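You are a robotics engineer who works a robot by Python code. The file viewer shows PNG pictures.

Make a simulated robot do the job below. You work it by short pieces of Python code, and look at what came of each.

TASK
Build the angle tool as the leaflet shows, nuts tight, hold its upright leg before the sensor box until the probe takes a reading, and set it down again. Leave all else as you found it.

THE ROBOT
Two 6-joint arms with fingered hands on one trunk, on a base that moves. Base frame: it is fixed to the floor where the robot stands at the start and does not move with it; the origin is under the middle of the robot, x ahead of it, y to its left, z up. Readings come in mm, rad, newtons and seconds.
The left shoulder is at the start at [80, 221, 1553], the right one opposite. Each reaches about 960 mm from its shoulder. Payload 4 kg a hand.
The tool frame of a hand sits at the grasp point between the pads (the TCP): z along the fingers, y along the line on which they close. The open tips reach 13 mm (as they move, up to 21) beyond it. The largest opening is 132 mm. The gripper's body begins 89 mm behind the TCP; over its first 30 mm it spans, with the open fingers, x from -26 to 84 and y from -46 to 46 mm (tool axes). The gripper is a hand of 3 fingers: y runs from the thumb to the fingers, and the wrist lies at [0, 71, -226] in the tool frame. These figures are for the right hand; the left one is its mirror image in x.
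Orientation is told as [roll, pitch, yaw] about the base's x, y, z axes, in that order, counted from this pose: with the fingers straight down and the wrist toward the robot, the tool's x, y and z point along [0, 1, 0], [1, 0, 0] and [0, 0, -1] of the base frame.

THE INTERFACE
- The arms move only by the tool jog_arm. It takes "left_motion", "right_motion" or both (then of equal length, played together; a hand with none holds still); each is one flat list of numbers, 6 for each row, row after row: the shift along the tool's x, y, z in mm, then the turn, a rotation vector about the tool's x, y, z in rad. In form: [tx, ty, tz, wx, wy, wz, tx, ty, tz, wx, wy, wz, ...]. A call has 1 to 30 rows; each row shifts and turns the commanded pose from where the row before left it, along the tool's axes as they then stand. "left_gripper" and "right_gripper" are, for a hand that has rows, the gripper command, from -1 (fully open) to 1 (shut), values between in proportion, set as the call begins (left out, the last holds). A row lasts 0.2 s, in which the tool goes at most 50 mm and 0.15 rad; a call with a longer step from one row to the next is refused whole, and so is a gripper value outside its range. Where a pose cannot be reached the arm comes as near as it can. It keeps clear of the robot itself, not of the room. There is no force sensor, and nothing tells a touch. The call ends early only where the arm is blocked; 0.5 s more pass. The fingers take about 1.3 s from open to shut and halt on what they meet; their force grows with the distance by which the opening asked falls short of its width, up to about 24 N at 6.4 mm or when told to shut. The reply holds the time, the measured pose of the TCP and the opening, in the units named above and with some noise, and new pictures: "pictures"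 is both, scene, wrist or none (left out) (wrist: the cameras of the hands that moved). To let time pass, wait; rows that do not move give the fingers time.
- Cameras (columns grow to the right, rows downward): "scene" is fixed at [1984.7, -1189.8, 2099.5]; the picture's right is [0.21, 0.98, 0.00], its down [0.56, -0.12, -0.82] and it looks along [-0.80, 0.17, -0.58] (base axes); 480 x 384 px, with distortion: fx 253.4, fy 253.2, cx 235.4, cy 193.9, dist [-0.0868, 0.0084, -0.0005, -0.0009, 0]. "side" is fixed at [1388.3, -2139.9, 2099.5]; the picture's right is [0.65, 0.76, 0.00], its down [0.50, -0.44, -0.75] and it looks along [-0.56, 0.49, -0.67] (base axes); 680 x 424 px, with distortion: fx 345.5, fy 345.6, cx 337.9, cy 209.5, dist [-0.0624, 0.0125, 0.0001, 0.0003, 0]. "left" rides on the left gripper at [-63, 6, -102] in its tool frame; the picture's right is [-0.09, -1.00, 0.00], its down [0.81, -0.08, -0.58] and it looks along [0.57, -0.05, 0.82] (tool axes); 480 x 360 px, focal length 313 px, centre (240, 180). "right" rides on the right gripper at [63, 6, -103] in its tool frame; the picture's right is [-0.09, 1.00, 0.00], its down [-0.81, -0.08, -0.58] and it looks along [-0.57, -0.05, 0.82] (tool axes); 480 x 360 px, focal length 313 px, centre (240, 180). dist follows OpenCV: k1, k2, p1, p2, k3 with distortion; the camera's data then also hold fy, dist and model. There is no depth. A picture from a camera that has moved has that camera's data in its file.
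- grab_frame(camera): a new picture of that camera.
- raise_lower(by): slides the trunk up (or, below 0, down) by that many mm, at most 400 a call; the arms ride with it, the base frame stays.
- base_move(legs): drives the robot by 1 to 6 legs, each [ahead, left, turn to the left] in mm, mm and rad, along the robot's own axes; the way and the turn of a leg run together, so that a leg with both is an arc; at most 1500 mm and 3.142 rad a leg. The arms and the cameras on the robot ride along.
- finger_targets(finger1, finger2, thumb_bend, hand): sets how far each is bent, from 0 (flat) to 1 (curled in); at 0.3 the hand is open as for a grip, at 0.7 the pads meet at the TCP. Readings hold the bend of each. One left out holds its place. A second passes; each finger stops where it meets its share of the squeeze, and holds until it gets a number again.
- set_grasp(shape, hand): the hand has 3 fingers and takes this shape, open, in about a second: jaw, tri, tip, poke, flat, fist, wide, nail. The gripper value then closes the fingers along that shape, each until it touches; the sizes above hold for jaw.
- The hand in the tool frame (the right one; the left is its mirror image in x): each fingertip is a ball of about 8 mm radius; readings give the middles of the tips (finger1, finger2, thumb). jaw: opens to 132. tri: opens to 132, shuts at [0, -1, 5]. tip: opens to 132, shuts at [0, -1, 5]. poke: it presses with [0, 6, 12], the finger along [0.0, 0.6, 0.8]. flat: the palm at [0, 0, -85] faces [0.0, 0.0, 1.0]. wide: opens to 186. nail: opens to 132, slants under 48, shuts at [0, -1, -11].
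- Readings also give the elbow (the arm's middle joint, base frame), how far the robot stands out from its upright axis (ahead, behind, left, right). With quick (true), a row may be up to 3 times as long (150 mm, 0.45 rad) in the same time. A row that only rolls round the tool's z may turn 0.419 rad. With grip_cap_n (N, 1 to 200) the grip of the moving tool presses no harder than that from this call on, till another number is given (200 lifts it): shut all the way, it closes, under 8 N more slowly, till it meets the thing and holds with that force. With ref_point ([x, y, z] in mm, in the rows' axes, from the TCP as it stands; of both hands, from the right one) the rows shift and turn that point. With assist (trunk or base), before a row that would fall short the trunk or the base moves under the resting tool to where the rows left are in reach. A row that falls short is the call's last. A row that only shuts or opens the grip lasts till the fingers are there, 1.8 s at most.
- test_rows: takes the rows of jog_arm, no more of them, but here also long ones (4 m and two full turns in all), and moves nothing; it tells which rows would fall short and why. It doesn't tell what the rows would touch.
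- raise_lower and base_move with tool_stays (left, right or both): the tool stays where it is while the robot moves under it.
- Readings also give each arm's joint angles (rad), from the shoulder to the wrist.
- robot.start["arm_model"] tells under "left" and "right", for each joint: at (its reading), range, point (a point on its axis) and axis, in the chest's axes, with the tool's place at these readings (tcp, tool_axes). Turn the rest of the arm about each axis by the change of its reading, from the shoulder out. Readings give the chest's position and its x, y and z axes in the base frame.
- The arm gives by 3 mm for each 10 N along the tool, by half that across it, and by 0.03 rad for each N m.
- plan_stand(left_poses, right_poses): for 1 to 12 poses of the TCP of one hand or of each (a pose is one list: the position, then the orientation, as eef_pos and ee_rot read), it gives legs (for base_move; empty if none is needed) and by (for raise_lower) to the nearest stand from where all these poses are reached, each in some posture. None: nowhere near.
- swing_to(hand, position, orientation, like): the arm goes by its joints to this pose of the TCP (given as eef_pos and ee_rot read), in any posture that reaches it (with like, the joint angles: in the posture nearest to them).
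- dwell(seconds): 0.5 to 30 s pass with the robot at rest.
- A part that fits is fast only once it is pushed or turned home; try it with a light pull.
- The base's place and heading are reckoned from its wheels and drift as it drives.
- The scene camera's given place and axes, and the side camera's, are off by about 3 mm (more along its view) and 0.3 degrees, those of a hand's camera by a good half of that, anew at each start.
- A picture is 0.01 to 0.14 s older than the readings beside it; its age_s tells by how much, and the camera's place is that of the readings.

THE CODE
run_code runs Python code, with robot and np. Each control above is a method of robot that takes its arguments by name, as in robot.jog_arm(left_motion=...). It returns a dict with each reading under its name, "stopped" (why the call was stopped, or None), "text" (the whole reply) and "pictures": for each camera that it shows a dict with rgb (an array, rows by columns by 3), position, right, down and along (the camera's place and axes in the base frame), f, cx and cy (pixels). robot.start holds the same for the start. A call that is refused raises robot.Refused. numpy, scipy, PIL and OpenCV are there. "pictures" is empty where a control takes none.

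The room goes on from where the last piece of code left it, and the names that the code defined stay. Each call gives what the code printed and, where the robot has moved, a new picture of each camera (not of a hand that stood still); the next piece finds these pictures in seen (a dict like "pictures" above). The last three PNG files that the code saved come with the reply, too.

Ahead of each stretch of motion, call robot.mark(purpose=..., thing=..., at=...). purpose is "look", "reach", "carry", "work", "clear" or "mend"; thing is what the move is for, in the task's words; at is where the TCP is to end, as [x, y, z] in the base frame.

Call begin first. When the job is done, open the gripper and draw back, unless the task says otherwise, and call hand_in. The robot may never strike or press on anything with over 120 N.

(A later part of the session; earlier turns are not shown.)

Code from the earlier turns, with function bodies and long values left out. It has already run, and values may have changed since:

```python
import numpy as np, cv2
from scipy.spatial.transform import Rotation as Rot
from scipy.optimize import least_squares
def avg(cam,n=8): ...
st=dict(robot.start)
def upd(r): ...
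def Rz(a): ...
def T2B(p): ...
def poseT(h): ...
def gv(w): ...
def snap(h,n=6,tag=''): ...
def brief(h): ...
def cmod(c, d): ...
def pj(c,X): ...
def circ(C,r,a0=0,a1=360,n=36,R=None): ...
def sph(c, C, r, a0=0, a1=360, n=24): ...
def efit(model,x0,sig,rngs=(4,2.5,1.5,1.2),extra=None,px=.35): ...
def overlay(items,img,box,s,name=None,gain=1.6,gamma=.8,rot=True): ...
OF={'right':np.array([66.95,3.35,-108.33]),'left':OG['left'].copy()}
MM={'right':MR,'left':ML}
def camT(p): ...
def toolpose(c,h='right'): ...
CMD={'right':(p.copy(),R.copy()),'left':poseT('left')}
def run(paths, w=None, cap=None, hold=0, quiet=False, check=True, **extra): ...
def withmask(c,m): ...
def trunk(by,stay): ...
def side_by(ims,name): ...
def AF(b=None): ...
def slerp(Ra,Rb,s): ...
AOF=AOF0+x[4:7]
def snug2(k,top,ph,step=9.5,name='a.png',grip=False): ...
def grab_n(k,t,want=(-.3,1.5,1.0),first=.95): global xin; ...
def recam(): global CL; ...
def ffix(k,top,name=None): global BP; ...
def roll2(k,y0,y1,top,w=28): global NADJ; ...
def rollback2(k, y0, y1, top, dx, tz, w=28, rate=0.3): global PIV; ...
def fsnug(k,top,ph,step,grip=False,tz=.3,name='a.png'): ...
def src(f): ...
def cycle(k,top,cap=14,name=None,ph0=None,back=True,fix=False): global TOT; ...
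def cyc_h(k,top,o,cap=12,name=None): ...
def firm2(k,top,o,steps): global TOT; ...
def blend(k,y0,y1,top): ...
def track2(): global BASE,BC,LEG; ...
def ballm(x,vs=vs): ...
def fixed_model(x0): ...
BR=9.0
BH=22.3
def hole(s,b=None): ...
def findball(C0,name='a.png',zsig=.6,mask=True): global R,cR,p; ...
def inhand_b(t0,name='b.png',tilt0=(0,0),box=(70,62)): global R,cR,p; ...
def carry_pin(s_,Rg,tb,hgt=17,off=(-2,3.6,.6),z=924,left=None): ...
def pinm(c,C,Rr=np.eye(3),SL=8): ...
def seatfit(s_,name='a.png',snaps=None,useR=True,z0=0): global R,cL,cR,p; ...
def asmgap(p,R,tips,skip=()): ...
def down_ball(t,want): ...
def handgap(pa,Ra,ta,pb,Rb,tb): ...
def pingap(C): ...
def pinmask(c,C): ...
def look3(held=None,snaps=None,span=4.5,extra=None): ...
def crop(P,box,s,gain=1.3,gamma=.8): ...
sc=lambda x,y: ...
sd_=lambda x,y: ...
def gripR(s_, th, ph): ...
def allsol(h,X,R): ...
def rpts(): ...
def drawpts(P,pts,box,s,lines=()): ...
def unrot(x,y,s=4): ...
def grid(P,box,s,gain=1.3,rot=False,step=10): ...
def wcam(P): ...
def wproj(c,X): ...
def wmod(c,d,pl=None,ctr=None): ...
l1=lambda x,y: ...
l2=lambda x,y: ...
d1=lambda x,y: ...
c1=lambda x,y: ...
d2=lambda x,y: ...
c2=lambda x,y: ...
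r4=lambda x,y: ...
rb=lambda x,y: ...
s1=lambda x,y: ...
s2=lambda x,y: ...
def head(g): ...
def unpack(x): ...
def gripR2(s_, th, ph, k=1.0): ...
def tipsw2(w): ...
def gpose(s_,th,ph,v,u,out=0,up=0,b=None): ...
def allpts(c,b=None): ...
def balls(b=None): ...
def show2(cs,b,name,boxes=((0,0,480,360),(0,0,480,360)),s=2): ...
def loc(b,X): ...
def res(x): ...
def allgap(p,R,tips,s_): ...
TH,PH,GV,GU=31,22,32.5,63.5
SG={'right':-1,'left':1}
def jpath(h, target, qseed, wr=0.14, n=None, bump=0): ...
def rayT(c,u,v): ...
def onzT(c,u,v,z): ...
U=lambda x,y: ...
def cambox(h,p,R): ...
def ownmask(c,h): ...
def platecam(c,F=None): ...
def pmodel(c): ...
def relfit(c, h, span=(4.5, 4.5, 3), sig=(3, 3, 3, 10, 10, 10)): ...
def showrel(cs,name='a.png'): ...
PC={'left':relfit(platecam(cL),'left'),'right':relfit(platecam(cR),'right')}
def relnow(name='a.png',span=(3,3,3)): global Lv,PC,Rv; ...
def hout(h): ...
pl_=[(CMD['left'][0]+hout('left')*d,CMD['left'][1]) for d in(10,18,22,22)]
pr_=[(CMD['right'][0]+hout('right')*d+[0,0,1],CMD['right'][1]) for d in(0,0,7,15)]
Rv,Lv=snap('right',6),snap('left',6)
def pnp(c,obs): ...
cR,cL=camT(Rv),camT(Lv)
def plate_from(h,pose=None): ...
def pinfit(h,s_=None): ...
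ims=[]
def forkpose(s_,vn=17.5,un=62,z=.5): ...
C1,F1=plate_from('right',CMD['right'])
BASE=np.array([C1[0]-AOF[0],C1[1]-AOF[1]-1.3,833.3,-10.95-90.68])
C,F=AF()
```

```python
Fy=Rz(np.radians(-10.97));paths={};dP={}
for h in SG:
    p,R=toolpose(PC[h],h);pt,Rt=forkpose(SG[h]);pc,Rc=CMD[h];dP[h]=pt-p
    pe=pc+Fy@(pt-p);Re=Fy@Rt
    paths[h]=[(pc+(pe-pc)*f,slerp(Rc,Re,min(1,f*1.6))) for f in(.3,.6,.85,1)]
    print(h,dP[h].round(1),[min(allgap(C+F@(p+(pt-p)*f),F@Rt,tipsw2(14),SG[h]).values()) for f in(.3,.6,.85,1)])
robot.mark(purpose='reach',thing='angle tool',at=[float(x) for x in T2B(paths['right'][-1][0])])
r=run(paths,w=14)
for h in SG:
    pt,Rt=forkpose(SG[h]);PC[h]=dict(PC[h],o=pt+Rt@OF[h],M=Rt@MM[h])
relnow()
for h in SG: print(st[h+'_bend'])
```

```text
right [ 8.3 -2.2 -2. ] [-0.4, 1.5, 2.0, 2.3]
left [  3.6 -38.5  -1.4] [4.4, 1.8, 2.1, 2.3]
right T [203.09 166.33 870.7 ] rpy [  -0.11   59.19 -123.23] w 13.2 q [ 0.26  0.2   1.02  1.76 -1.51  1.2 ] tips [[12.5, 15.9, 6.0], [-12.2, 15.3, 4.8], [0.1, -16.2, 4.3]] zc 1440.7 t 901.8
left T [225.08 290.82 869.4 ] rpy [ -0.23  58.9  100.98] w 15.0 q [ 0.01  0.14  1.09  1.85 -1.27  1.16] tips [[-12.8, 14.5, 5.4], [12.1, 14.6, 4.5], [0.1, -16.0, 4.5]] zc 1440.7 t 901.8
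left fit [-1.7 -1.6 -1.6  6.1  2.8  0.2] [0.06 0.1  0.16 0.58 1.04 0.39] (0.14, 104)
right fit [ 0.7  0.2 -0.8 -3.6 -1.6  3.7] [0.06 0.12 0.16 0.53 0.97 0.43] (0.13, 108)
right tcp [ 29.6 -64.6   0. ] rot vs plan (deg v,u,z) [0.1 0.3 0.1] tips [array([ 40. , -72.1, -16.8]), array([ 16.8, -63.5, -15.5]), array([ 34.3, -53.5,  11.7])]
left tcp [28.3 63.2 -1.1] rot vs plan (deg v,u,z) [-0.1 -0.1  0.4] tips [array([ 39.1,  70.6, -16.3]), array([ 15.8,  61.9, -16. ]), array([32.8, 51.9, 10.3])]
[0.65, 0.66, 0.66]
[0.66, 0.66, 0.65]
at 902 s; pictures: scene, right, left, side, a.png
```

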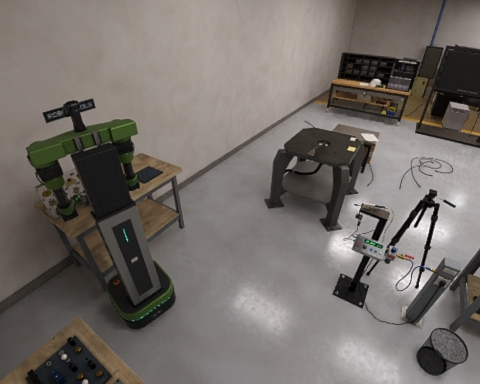

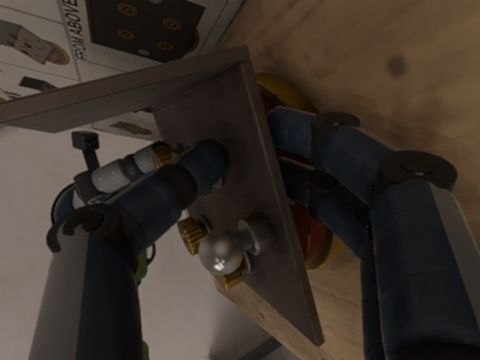

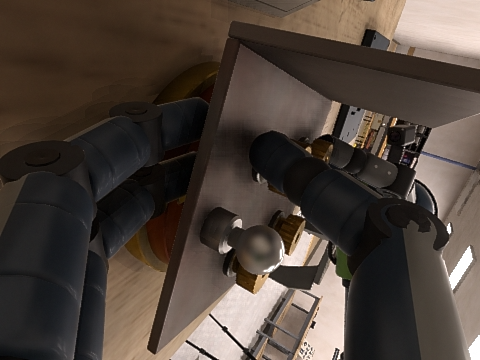

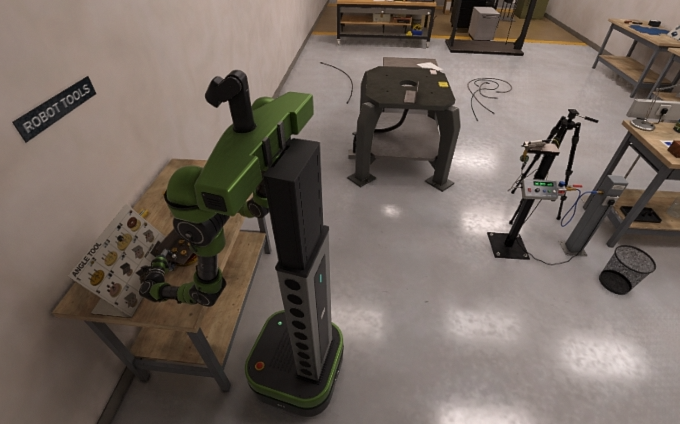

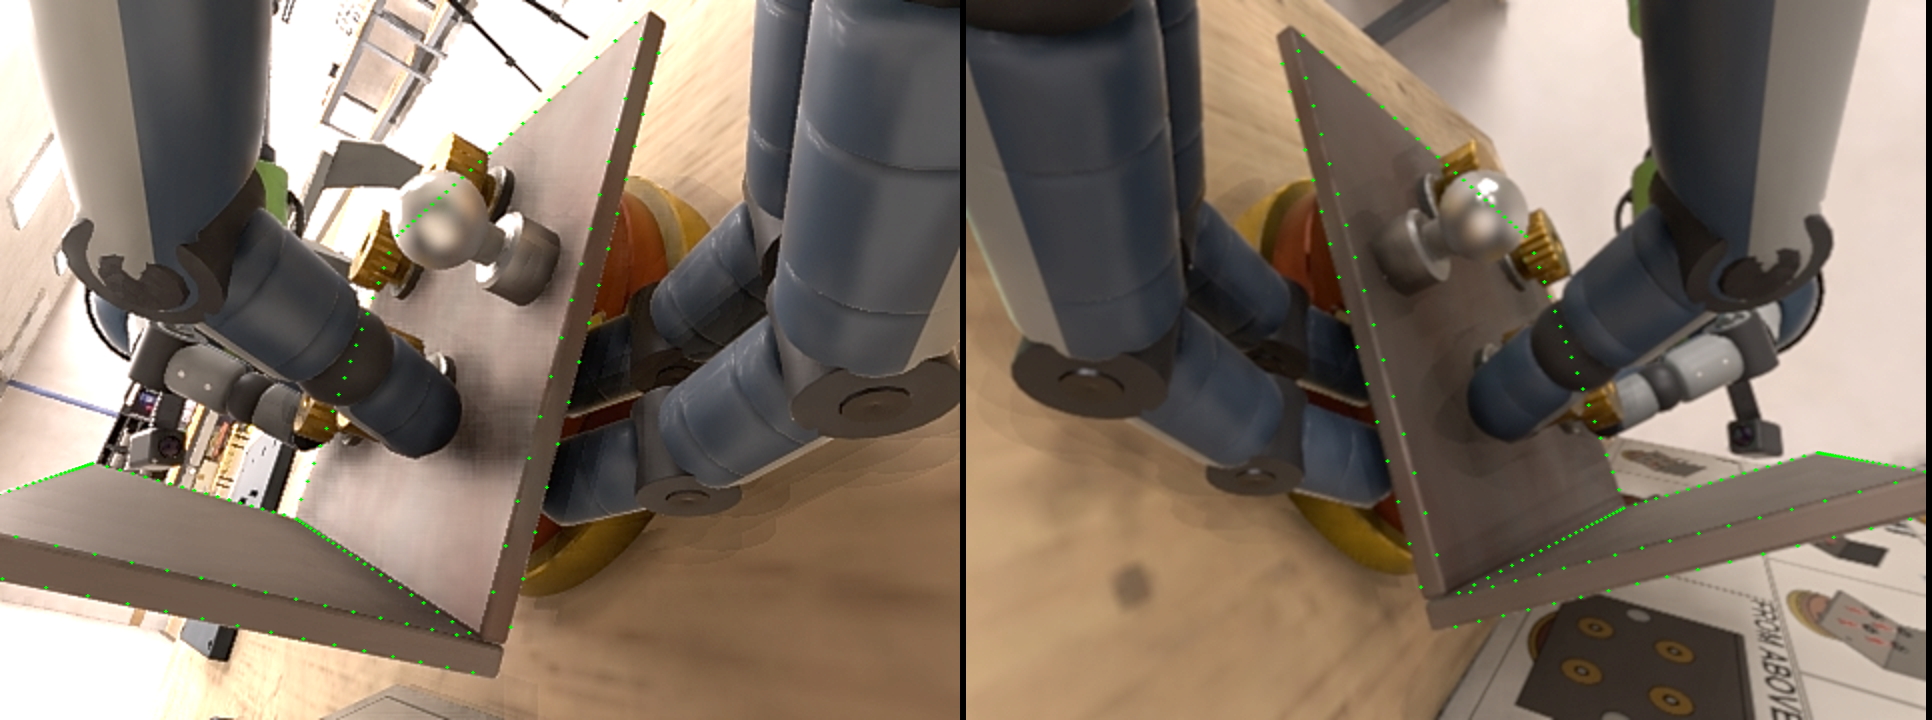

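```python
robot.mark(purpose='reach',thing='angle tool',at=[float(x) for x in T2B(CMD['right'][0])])
r=upd(robot.finger_targets(hand='right',finger1=0.692,finger2=0.706,thumb_bend=0.694));print(r['text'].split('\n')[0]);brief('right');print(st['right_bend'])
ok=st['right_bend'][2]<0.72
if ok:
    r=upd(robot.finger_targets(hand='left',finger1=0.694,finger2=0.708,thumb_bend=0.686));brief('left');print(st['left_bend'])
relnow()
for h in SG: print(h,(Fy.T@(poseT(h)[0]-CMD[h][0])).round(1))
```

```text
time: 902.6
right T [203.1  165.76 871.  ] rpy [   0.     59.19 -123.11] w 10.2 q [ 0.26  0.2   1.02  1.76 -1.51  1.2 ] tips [[12.9, 11.3, 6.4], [-12.0, 10.4, 5.7], [0.6, -11.2, 3.5]] zc 1440.7 t 902.6
[0.68, 0.68, 0.69]
left T [225.07 291.67 870.2 ] rpy [ -0.23  58.9  100.98] w 10.9 q [ 0.01  0.14  1.09  1.85 -1.28  1.16] tips [[-12.4, 11.2, 5.6], [12.2, 10.5, 5.5], [-0.2, -11.6, 4.1]] zc 1440.7 t 903.5
[0.68, 0.69, 0.67]
left fit [ 1.  -0.6  0.  -8.7 -0.1  4.8] [0.07 0.1  0.17 0.6  1.12 0.39] (0.15, 112)
right fit [-2.3 -1.8  0.4 11.  -4.3  3.7] [0.07 0.13 0.15 0.52 0.95 0.43] (0.15, 102)
right tcp [ 28.8 -66.1   0.4] rot vs plan (deg v,u,z) [ 0.1  0.2 -0.6] tips [array([ 40.5, -71.4, -12.6]), array([ 17.5, -61.9, -11.4]), array([ 32.7, -58.3,   8.2])]
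left tcp [28.4 62.6 -0.7] rot vs plan (deg v,u,z) [-0.3 -0.2 -0.2] tips [array([ 39.6,  68. , -13.2]), array([ 16.8,  58.6, -12.5]), array([32.1, 53.9,  7.2])]
right [-0.4 -1.7  0.6]
left [-3.  -1.2 -0.3]
at 904 s; pictures: scene, right, left, side, a.png
```

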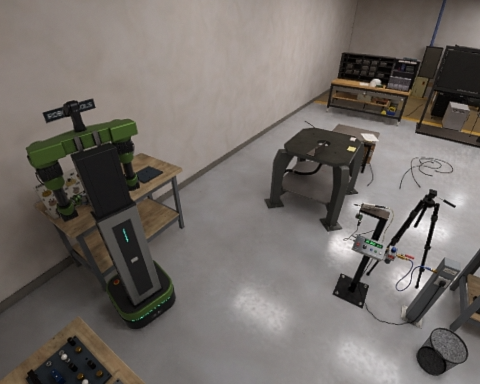

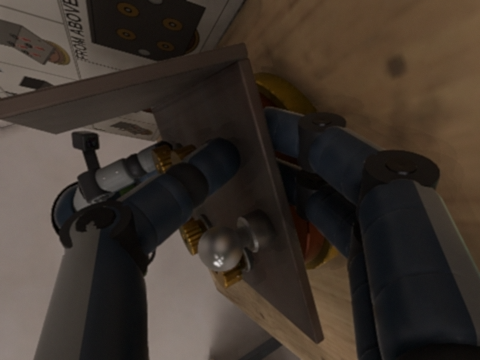

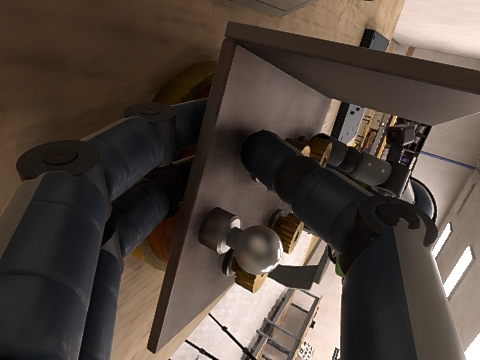

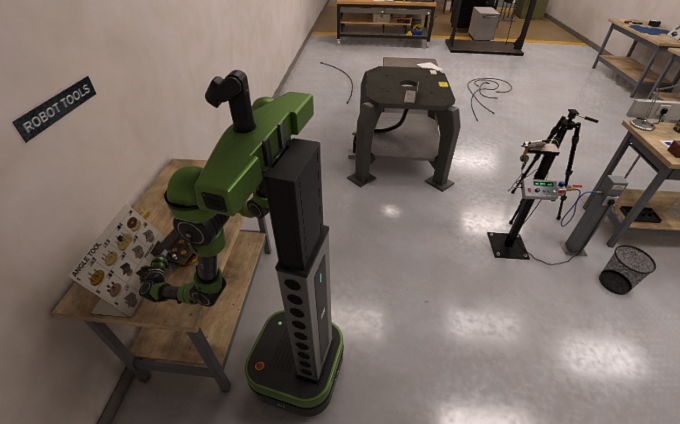

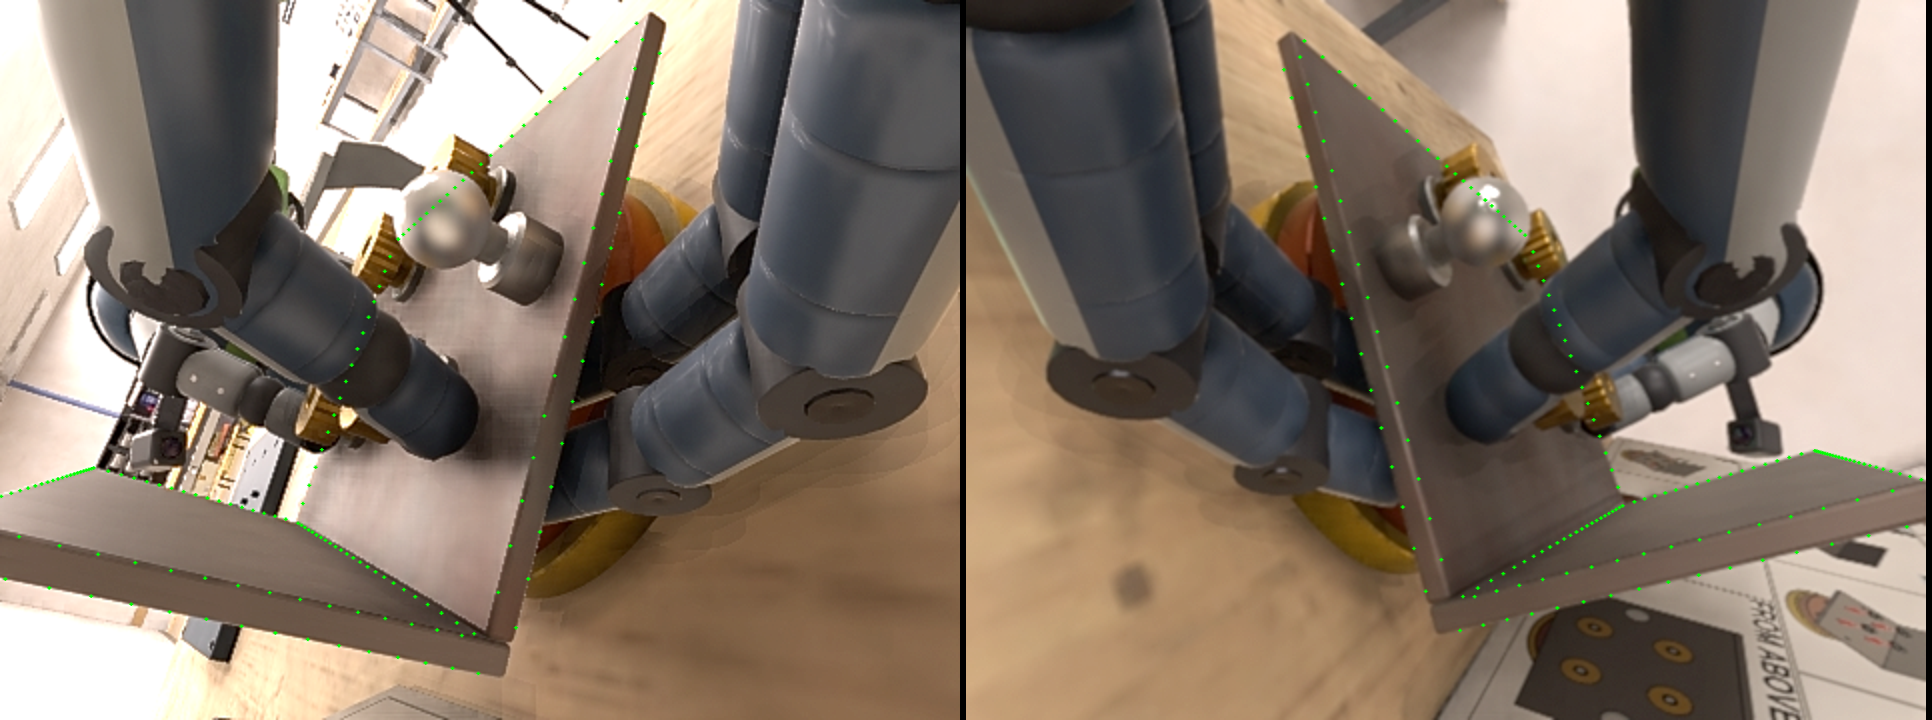

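```python
PICK=dict(odo=list(st['robot x, y, heading']),zc=st['chest position'][2],PC=dict(PC),BASE=BASE.copy(),CMD=dict(CMD),SC=avg('scene',8),SD=avg('side',8),read={h:poseT(h) for h in SG})
robot.mark(purpose='carry',thing='angle tool',at=[float(x) for x in T2B(CMD['right'][0]+[0,0,58])])
trunk(14,None)
for h in SG: print(st[h+'_bend'])
relnow(span=(3,3,4.5))
for h in SG:
    C1,F1=plate_from(h);print(h,C1.round(1),np.degrees(Rot.from_matrix(F1).as_euler('xyz')).round(2))
```

```text
time: 905.1
left T [225.49 291.96 881.6 ] rpy [  0.06  58.9  101.21] w 15.0 q [ 0.01  0.13  1.1   1.85 -1.27  1.16] tips [[-11.6, 16.4, 6.0], [11.6, 15.0, 8.4], [-0.2, -11.6, 4.1]] zc 1452.0 t 905.1
  cmd-read [2.77 0.35 2.87]
right T [203.87 165.98 881.3 ] rpy [  -0.4    59.07 -123.52] w 13.6 q [ 0.26  0.19  1.03  1.76 -1.51  1.21] tips [[12.2, 14.9, 6.0], [-11.9, 14.3, 8.2], [0.6, -11.2, 3.5]] zc 1452.0 t 905.1
  cmd-read [-0.16  1.59  3.21]
[0.65, 0.65, 0.69]
[0.65, 0.65, 0.68]
left fit [-2.4  0.   5.7 27.4 10.2 -6.9] [0.17 0.15 0.26 1.24 1.52 0.71] (0.42, 57)
right fit [ 1.7 -0.7 -2.6 -7.8 23.7  5.4] [0.11 0.33 0.33 1.03 1.85 0.89] (0.33, 60)
right tcp [ 28.7 -68.3  -4.4] rot vs plan (deg v,u,z) [-1.1  0.6  0.1] tips [array([ 38.9, -75.5, -20.2]), array([ 17.4, -64.5, -20.9]), array([ 32.6, -60.3,   3.2])]
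left tcp [29.4 61.9  4.9] rot vs plan (deg v,u,z) [-0.3 -0.4  1.5] tips [array([ 38.9,  69.5, -12.2]), array([ 18.7,  57.7, -12.4]), array([33.3, 53.4, 12.8])]
right [189.  238.5 887. ] [  1.27  -0.39 -11.29]
left [183.5 237.8 876.6] [  0.34   0.52 -12.36]
at 905 s; pictures: scene, right, left, side, a.png
```

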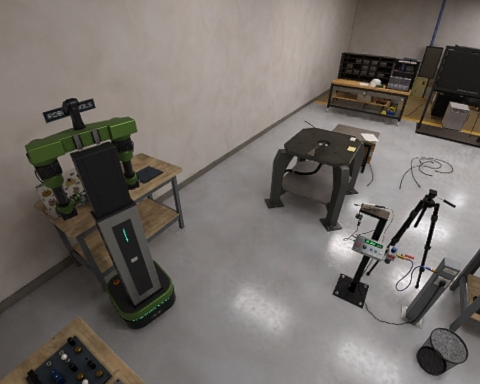

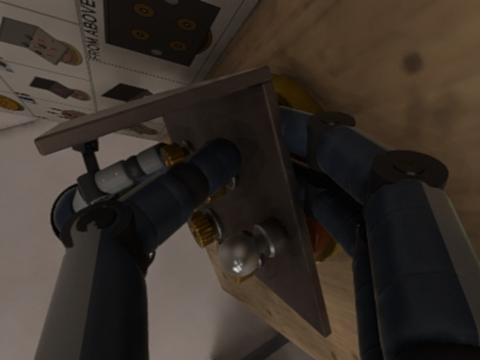

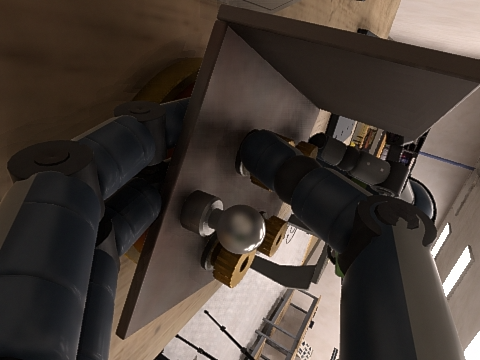

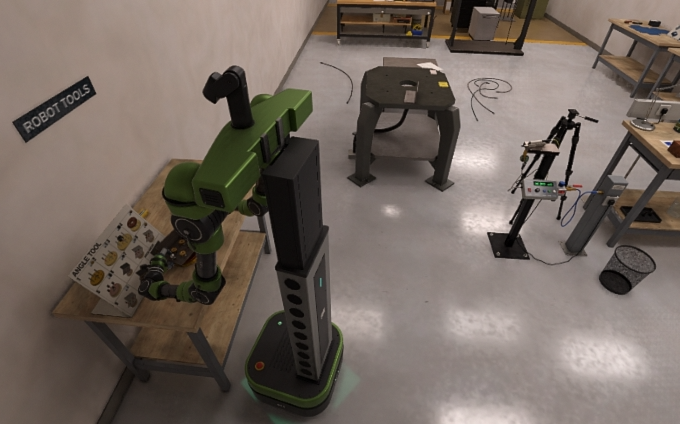

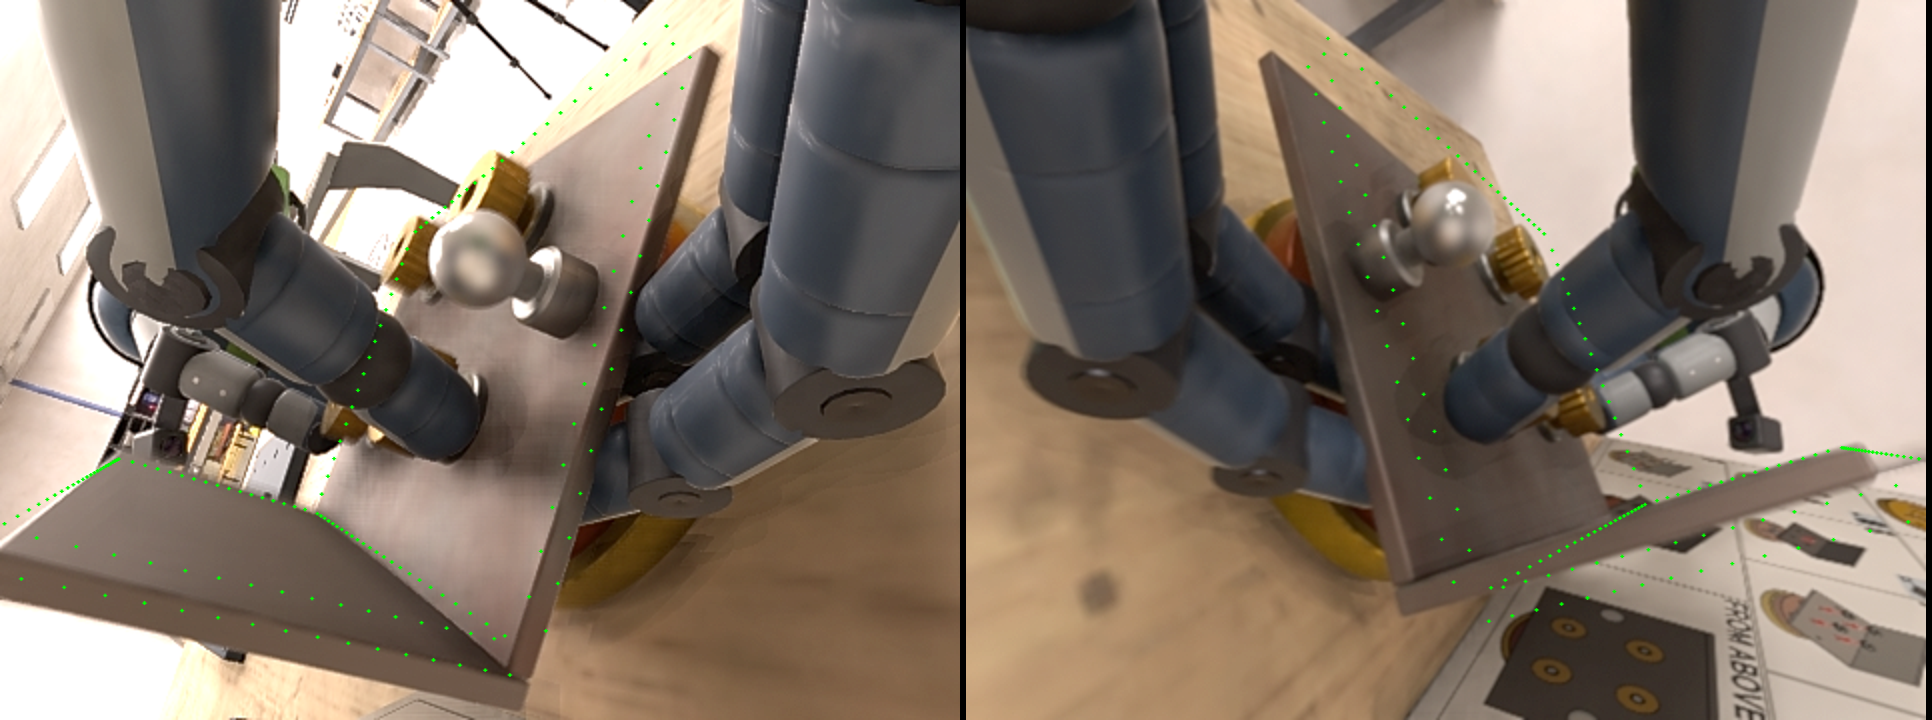

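```python
a1=robot.grab_frame(camera='left')['pictures']['left'];a2=robot.grab_frame(camera='right')['pictures']['right']
side_by([crop(a1,(0,0,480,360),2,1.8),crop(a2,(0,0,480,360),2,2.0)],'a.png')
```

```text
at 908 s; pictures: a.png
```

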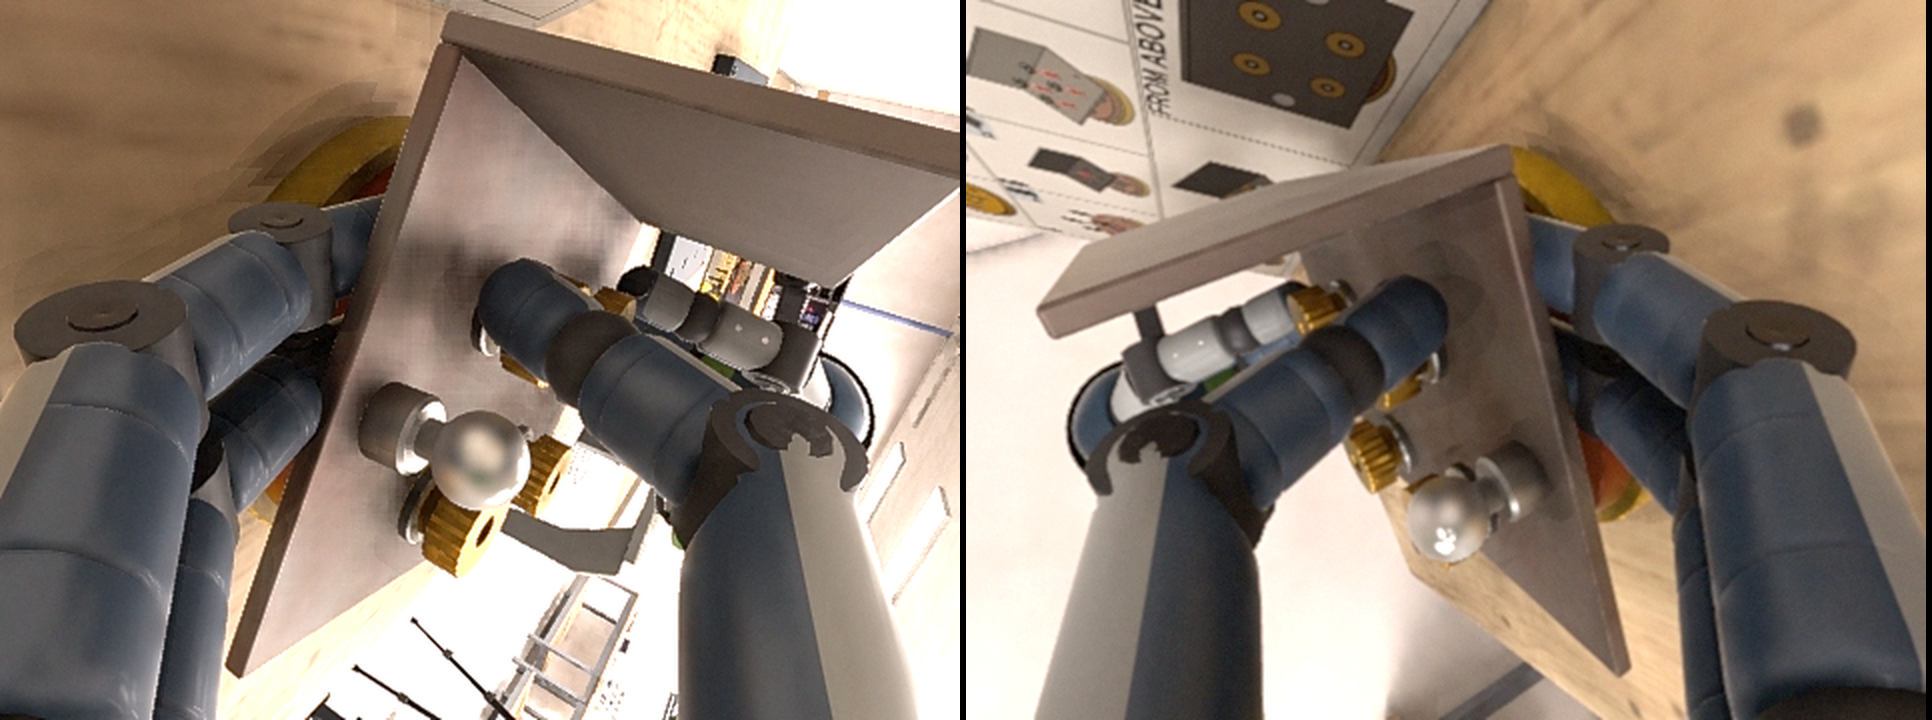

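```python
import time
FR=[]
for k in range(6):
    FR.append((robot.grab_frame(camera='left')['pictures']['left'],robot.grab_frame(camera='right')['pictures']['right']))
robot.mark(purpose='mend',thing='angle tool',at=[float(x) for x in T2B(CMD['right'][0]-[0,0,14])])
trunk(-14,None)
for h in SG: print(st[h+'_bend'])
Rv,Lv=snap('right',4),snap('left',4)
side_by([crop(FR[0][0],(0,0,480,360),2,1.8),crop(FR[0][1],(0,0,480,360),2,2.0)],'a.png')
side_by([crop(Lv,(0,0,480,360),2,1.8),crop(Rv,(0,0,480,360),2,2.0)],'b.png')
d=lambda i:np.clip(128+4*(FR[-1][i]['rgb'].astype(float)-FR[0][i]['rgb']),0,255).astype(np.uint8)
side_by([np.kron(d(0),np.ones((2,2,1),np.uint8)),np.kron(d(1),np.ones((2,2,1),np.uint8))],'c.png')
```

```text
time: 912.7
left T [226.01 290.2  870.2 ] rpy [ -0.17  59.24 101.04] w 10.8 q [ 0.01  0.14  1.1   1.86 -1.27  1.16] tips [[-11.4, 11.2, 6.0], [11.6, 9.3, 5.8], [-0.2, -11.6, 4.1]] zc 1440.3 t 912.7
  cmd-read [2.25 2.11 0.27]
right T [201.89 166.38 873.  ] rpy [   0.     59.24 -122.94] w 10.4 q [ 0.26  0.2   1.02  1.77 -1.51  1.2 ] tips [[11.6, 11.1, 5.8], [-11.3, 10.1, 6.5], [0.6, -11.2, 3.5]] zc 1440.3 t 912.7
  cmd-read [ 1.83  1.2  -2.49]
[0.68, 0.69, 0.69]
[0.68, 0.69, 0.68]
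at 913 s; pictures: scene, right, left, side, a.png, b.png, c.png
```

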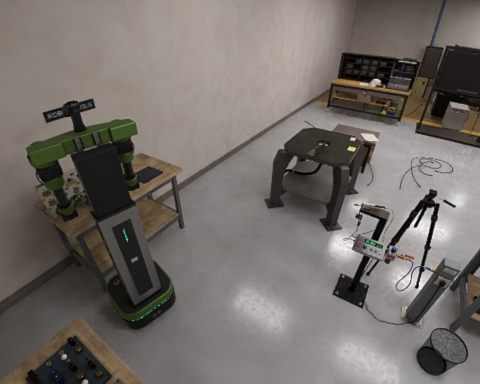

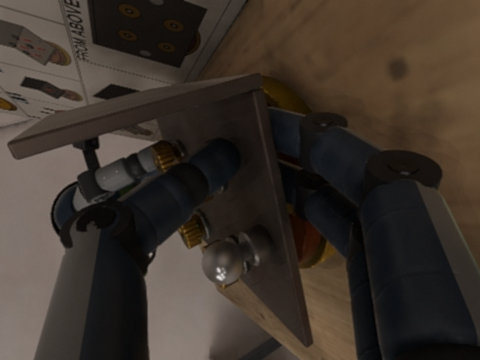

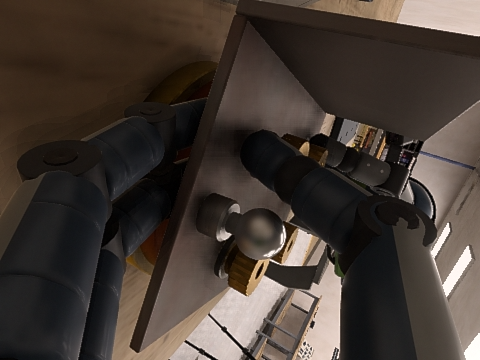

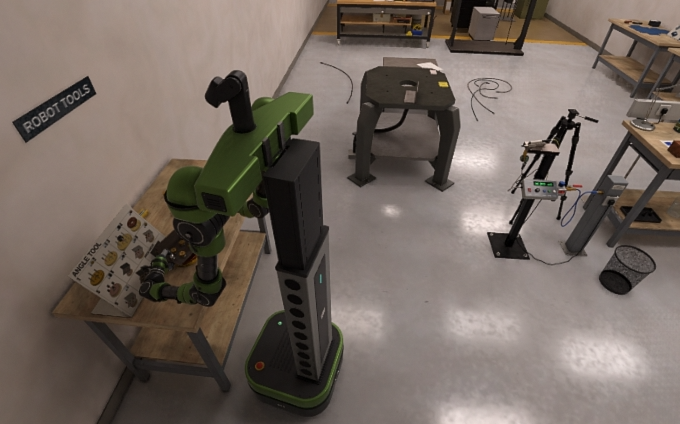

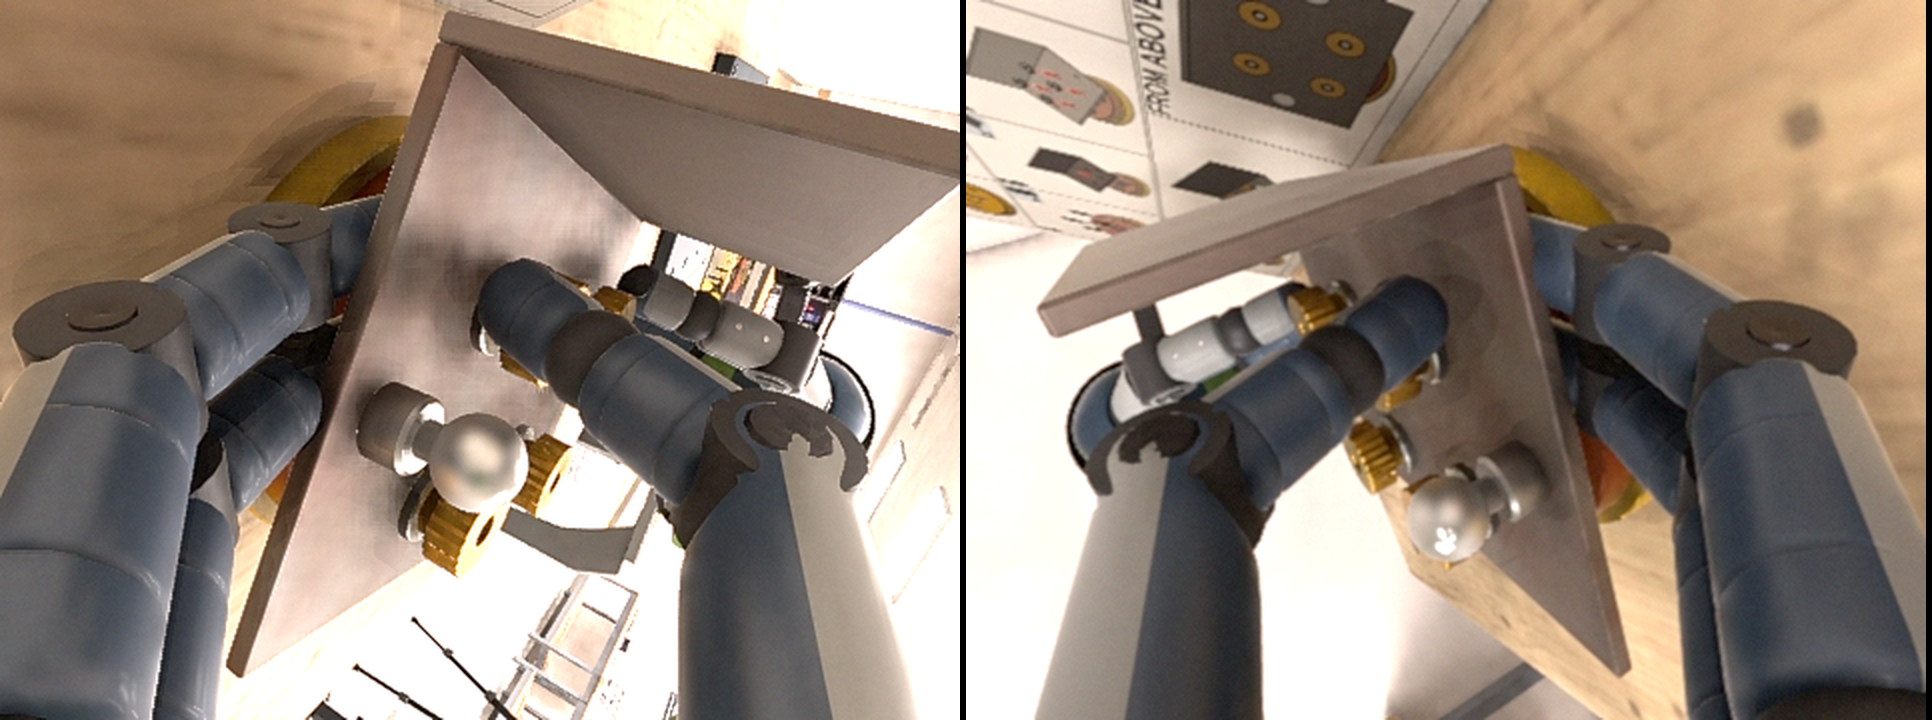

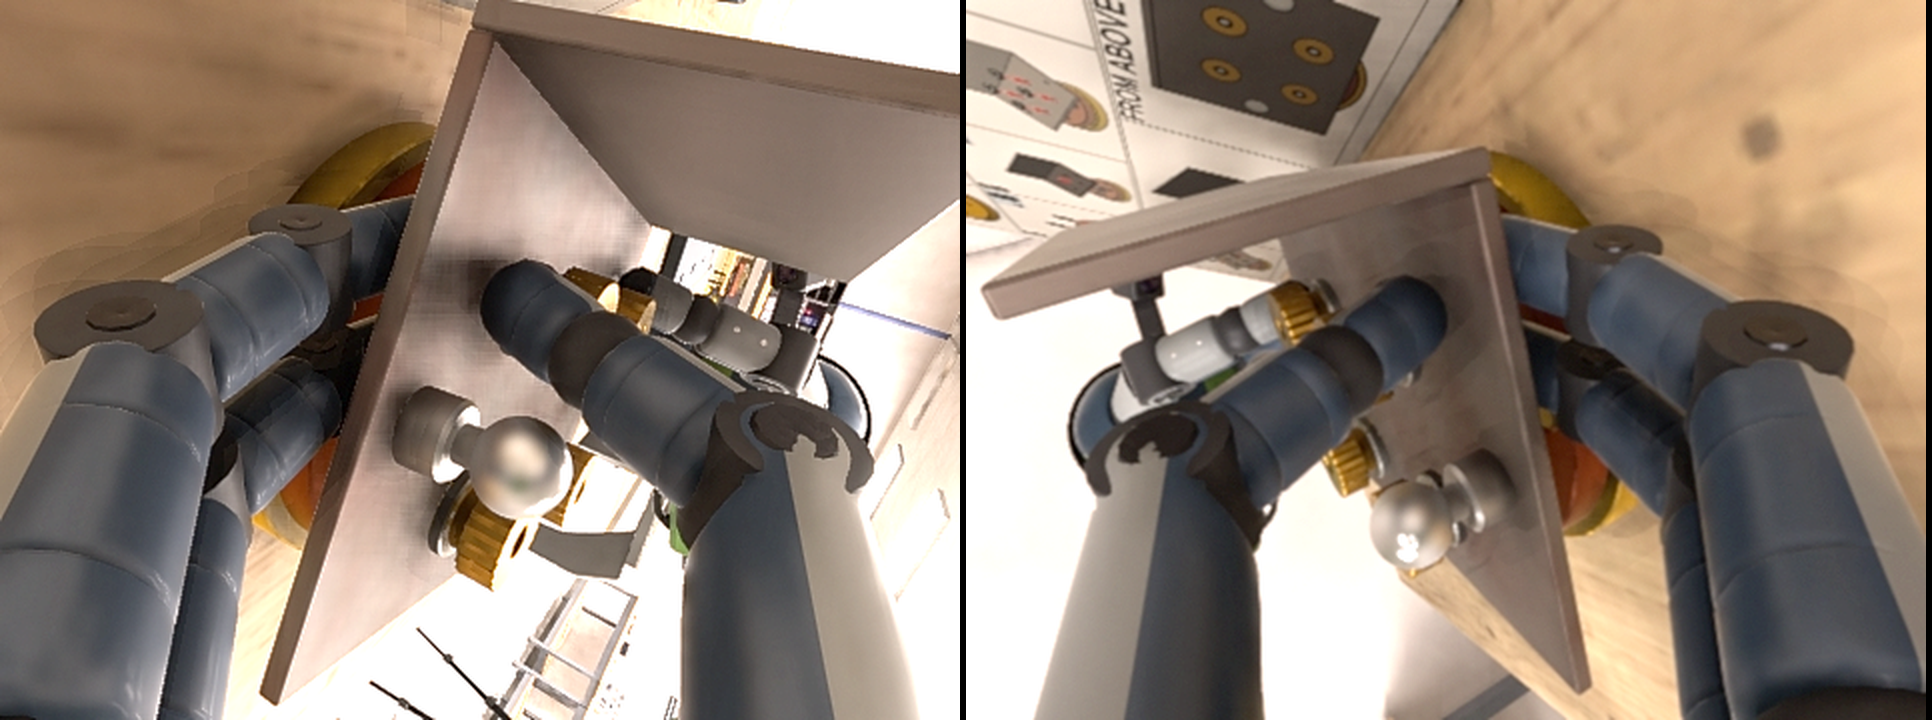

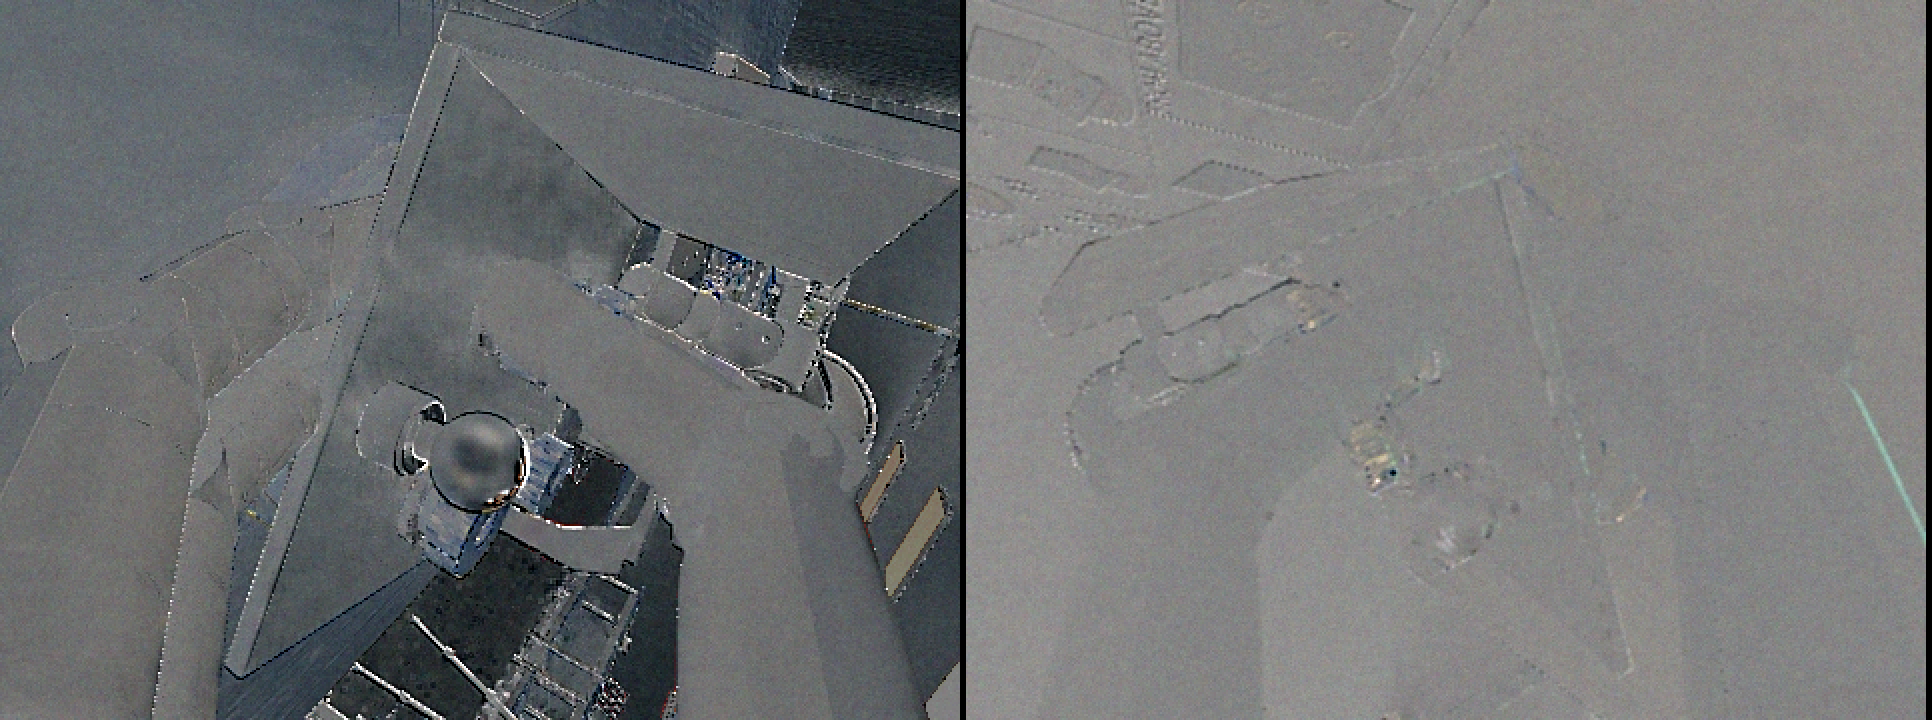

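```python
def both(Lp,Rp,oL,oR,tips=None):
    out={}
    for h,P,o in(('left',Lp,oL),('right',Rp,oR)):
        c=pnp(dict(PICK['PC'][h],img=P),o);out[h]=relfit(c,h,(1.5,1.5,1.5));p,R=toolpose(out[h],h)
        print(h,'tcp',p.round(1),'rot',np.degrees(Rot.from_matrix(R@gripR(SG[h],TH,PH).T).as_rotvec()).round(1),'tips',[(p+R@np.array(t)).round(1) for t in (tips[h] if tips else st[h+'_fingertips'])])
    return out
KL=[(71.1,80.2,-4.6),(66.5,80.2,0),(-54.5,80.2,0),(66.5,-80.2,0),(66.5,-80.2,70.2),(0,64.2,22.3)]
KR=[(71.1,-80.2,-4.6),(66.5,-80.2,0),(-54.5,-80.2,0),(66.5,-80.2,70.2),(71.1,-80.2,70.2),(0,-64.2,22.3)]
sh=lambda L:[(x-966,y) for x,y in L]
lt={'left':[[-11.6,16.4,6.0],[11.6,15.0,8.4],[-0.2,-11.6,4.1]],'right':[[12.2,14.9,6.0],[-11.9,14.3,8.2],[0.6,-11.2,3.5]]}
LIFT=both(FR[0][0],FR[0][1],list(zip(KL,[(446,12),(463,54),(243,675),(642,220),(836,284),(477,462)])),list(zip(KR,sh([(1510,146),(1496,181),(1620,674),(1052,338),(1037,307),(1450,517)]))),lt)
showrel([LIFT['left'],LIFT['right']],'a.png')
PC=both(Lv,Rv,list(zip(KL,[(478,-3),(496,42),(277,704),(651,226),(845,284),(519,467)])),list(zip(KR,sh([(1485,148),(1471,183),(1578,693),(998,319),(982,288),(1412,525)]))))
showrel([PC['left'],PC['right']],'b.png')
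for h in SG:
    C1,F1=plate_from(h);print(h,C1.round(1),np.degrees(Rot.from_matrix(F1).as_euler('xyz')).round(2))
```

```text
[ 0.7  0.7 -0.9 -2.5  1.9 -0.7  1.4  0.4 -1.6  0.6 -1.4  2.3]
left fit [-0.9 -1.  -0.9  4.5  6.7 -2.8] [0.08 0.09 0.11 0.53 0.78 0.41] (0.15, 100)
left tcp [25.3 61.7  6.8] rot [0.1 2.6 5.4] tips [array([ 33.3,  70. , -10.7]), array([14. , 56.9, -9.9]), array([30.2, 53.4, 14.4])]
[ 0.3 -1.5 -0.6 -1.4 -0.9  2.4  1.5  1.2  0.   0.6 -1.2 -1.4]
right fit [-1.1 -0.2  2.1 12.6 12.8  6.5] [0.05 0.11 0.18 0.6  0.94 0.79] (0.08, 111)
right tcp [ 39.1 -65.5   6.9] rot [0.3 2.9 5.6] tips [array([ 49.3, -71.3,  -9.5]), array([ 26.8, -62.4,  -9. ]), array([ 42.5, -57.2,  14.5])]
[ 0.8  2.  -0.3 -3.2  1.4 -0.4 -0.   0.7 -0.2 -0.2 -1.8  1.6]
left fit [-0.6 -1.3 -0.3  2.1 -1.  -1.3] [0.09 0.08 0.13 0.63 0.82 0.39] (0.14, 101)
left tcp [22.4 60.7 -0.2] rot [-0.4 -0.2  6.8] tips [array([ 32.2,  66.6, -12.9]), array([ 12.4,  54.9, -11.2]), array([27.1, 52.5,  7.7])]
[ 0.7 -0.8 -0.8 -1.1 -0.4  1.4  1.   1.6 -0.  -0.5 -1.1 -0.8]
right fit [ -0.3   0.   -1.9  -4.5 -21.3  -7.3] [0.05 0.16 0.23 0.62 1.26 0.88] (0.19, 119)
right tcp [ 37.8 -64.7   1. ] rot [-0.   0.   6.5] tips [array([ 48.8, -68.5, -11.5]), array([ 27. , -61.3, -11. ]), array([ 40.8, -56.4,   8.8])]
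right [185.2 239.4 872.2] [  0.27  -0.1  -17.42]
left [186.3 239.1 870.2] [  0.17   0.06 -17.57]
at 913 s; pictures: a.png, b.png
```

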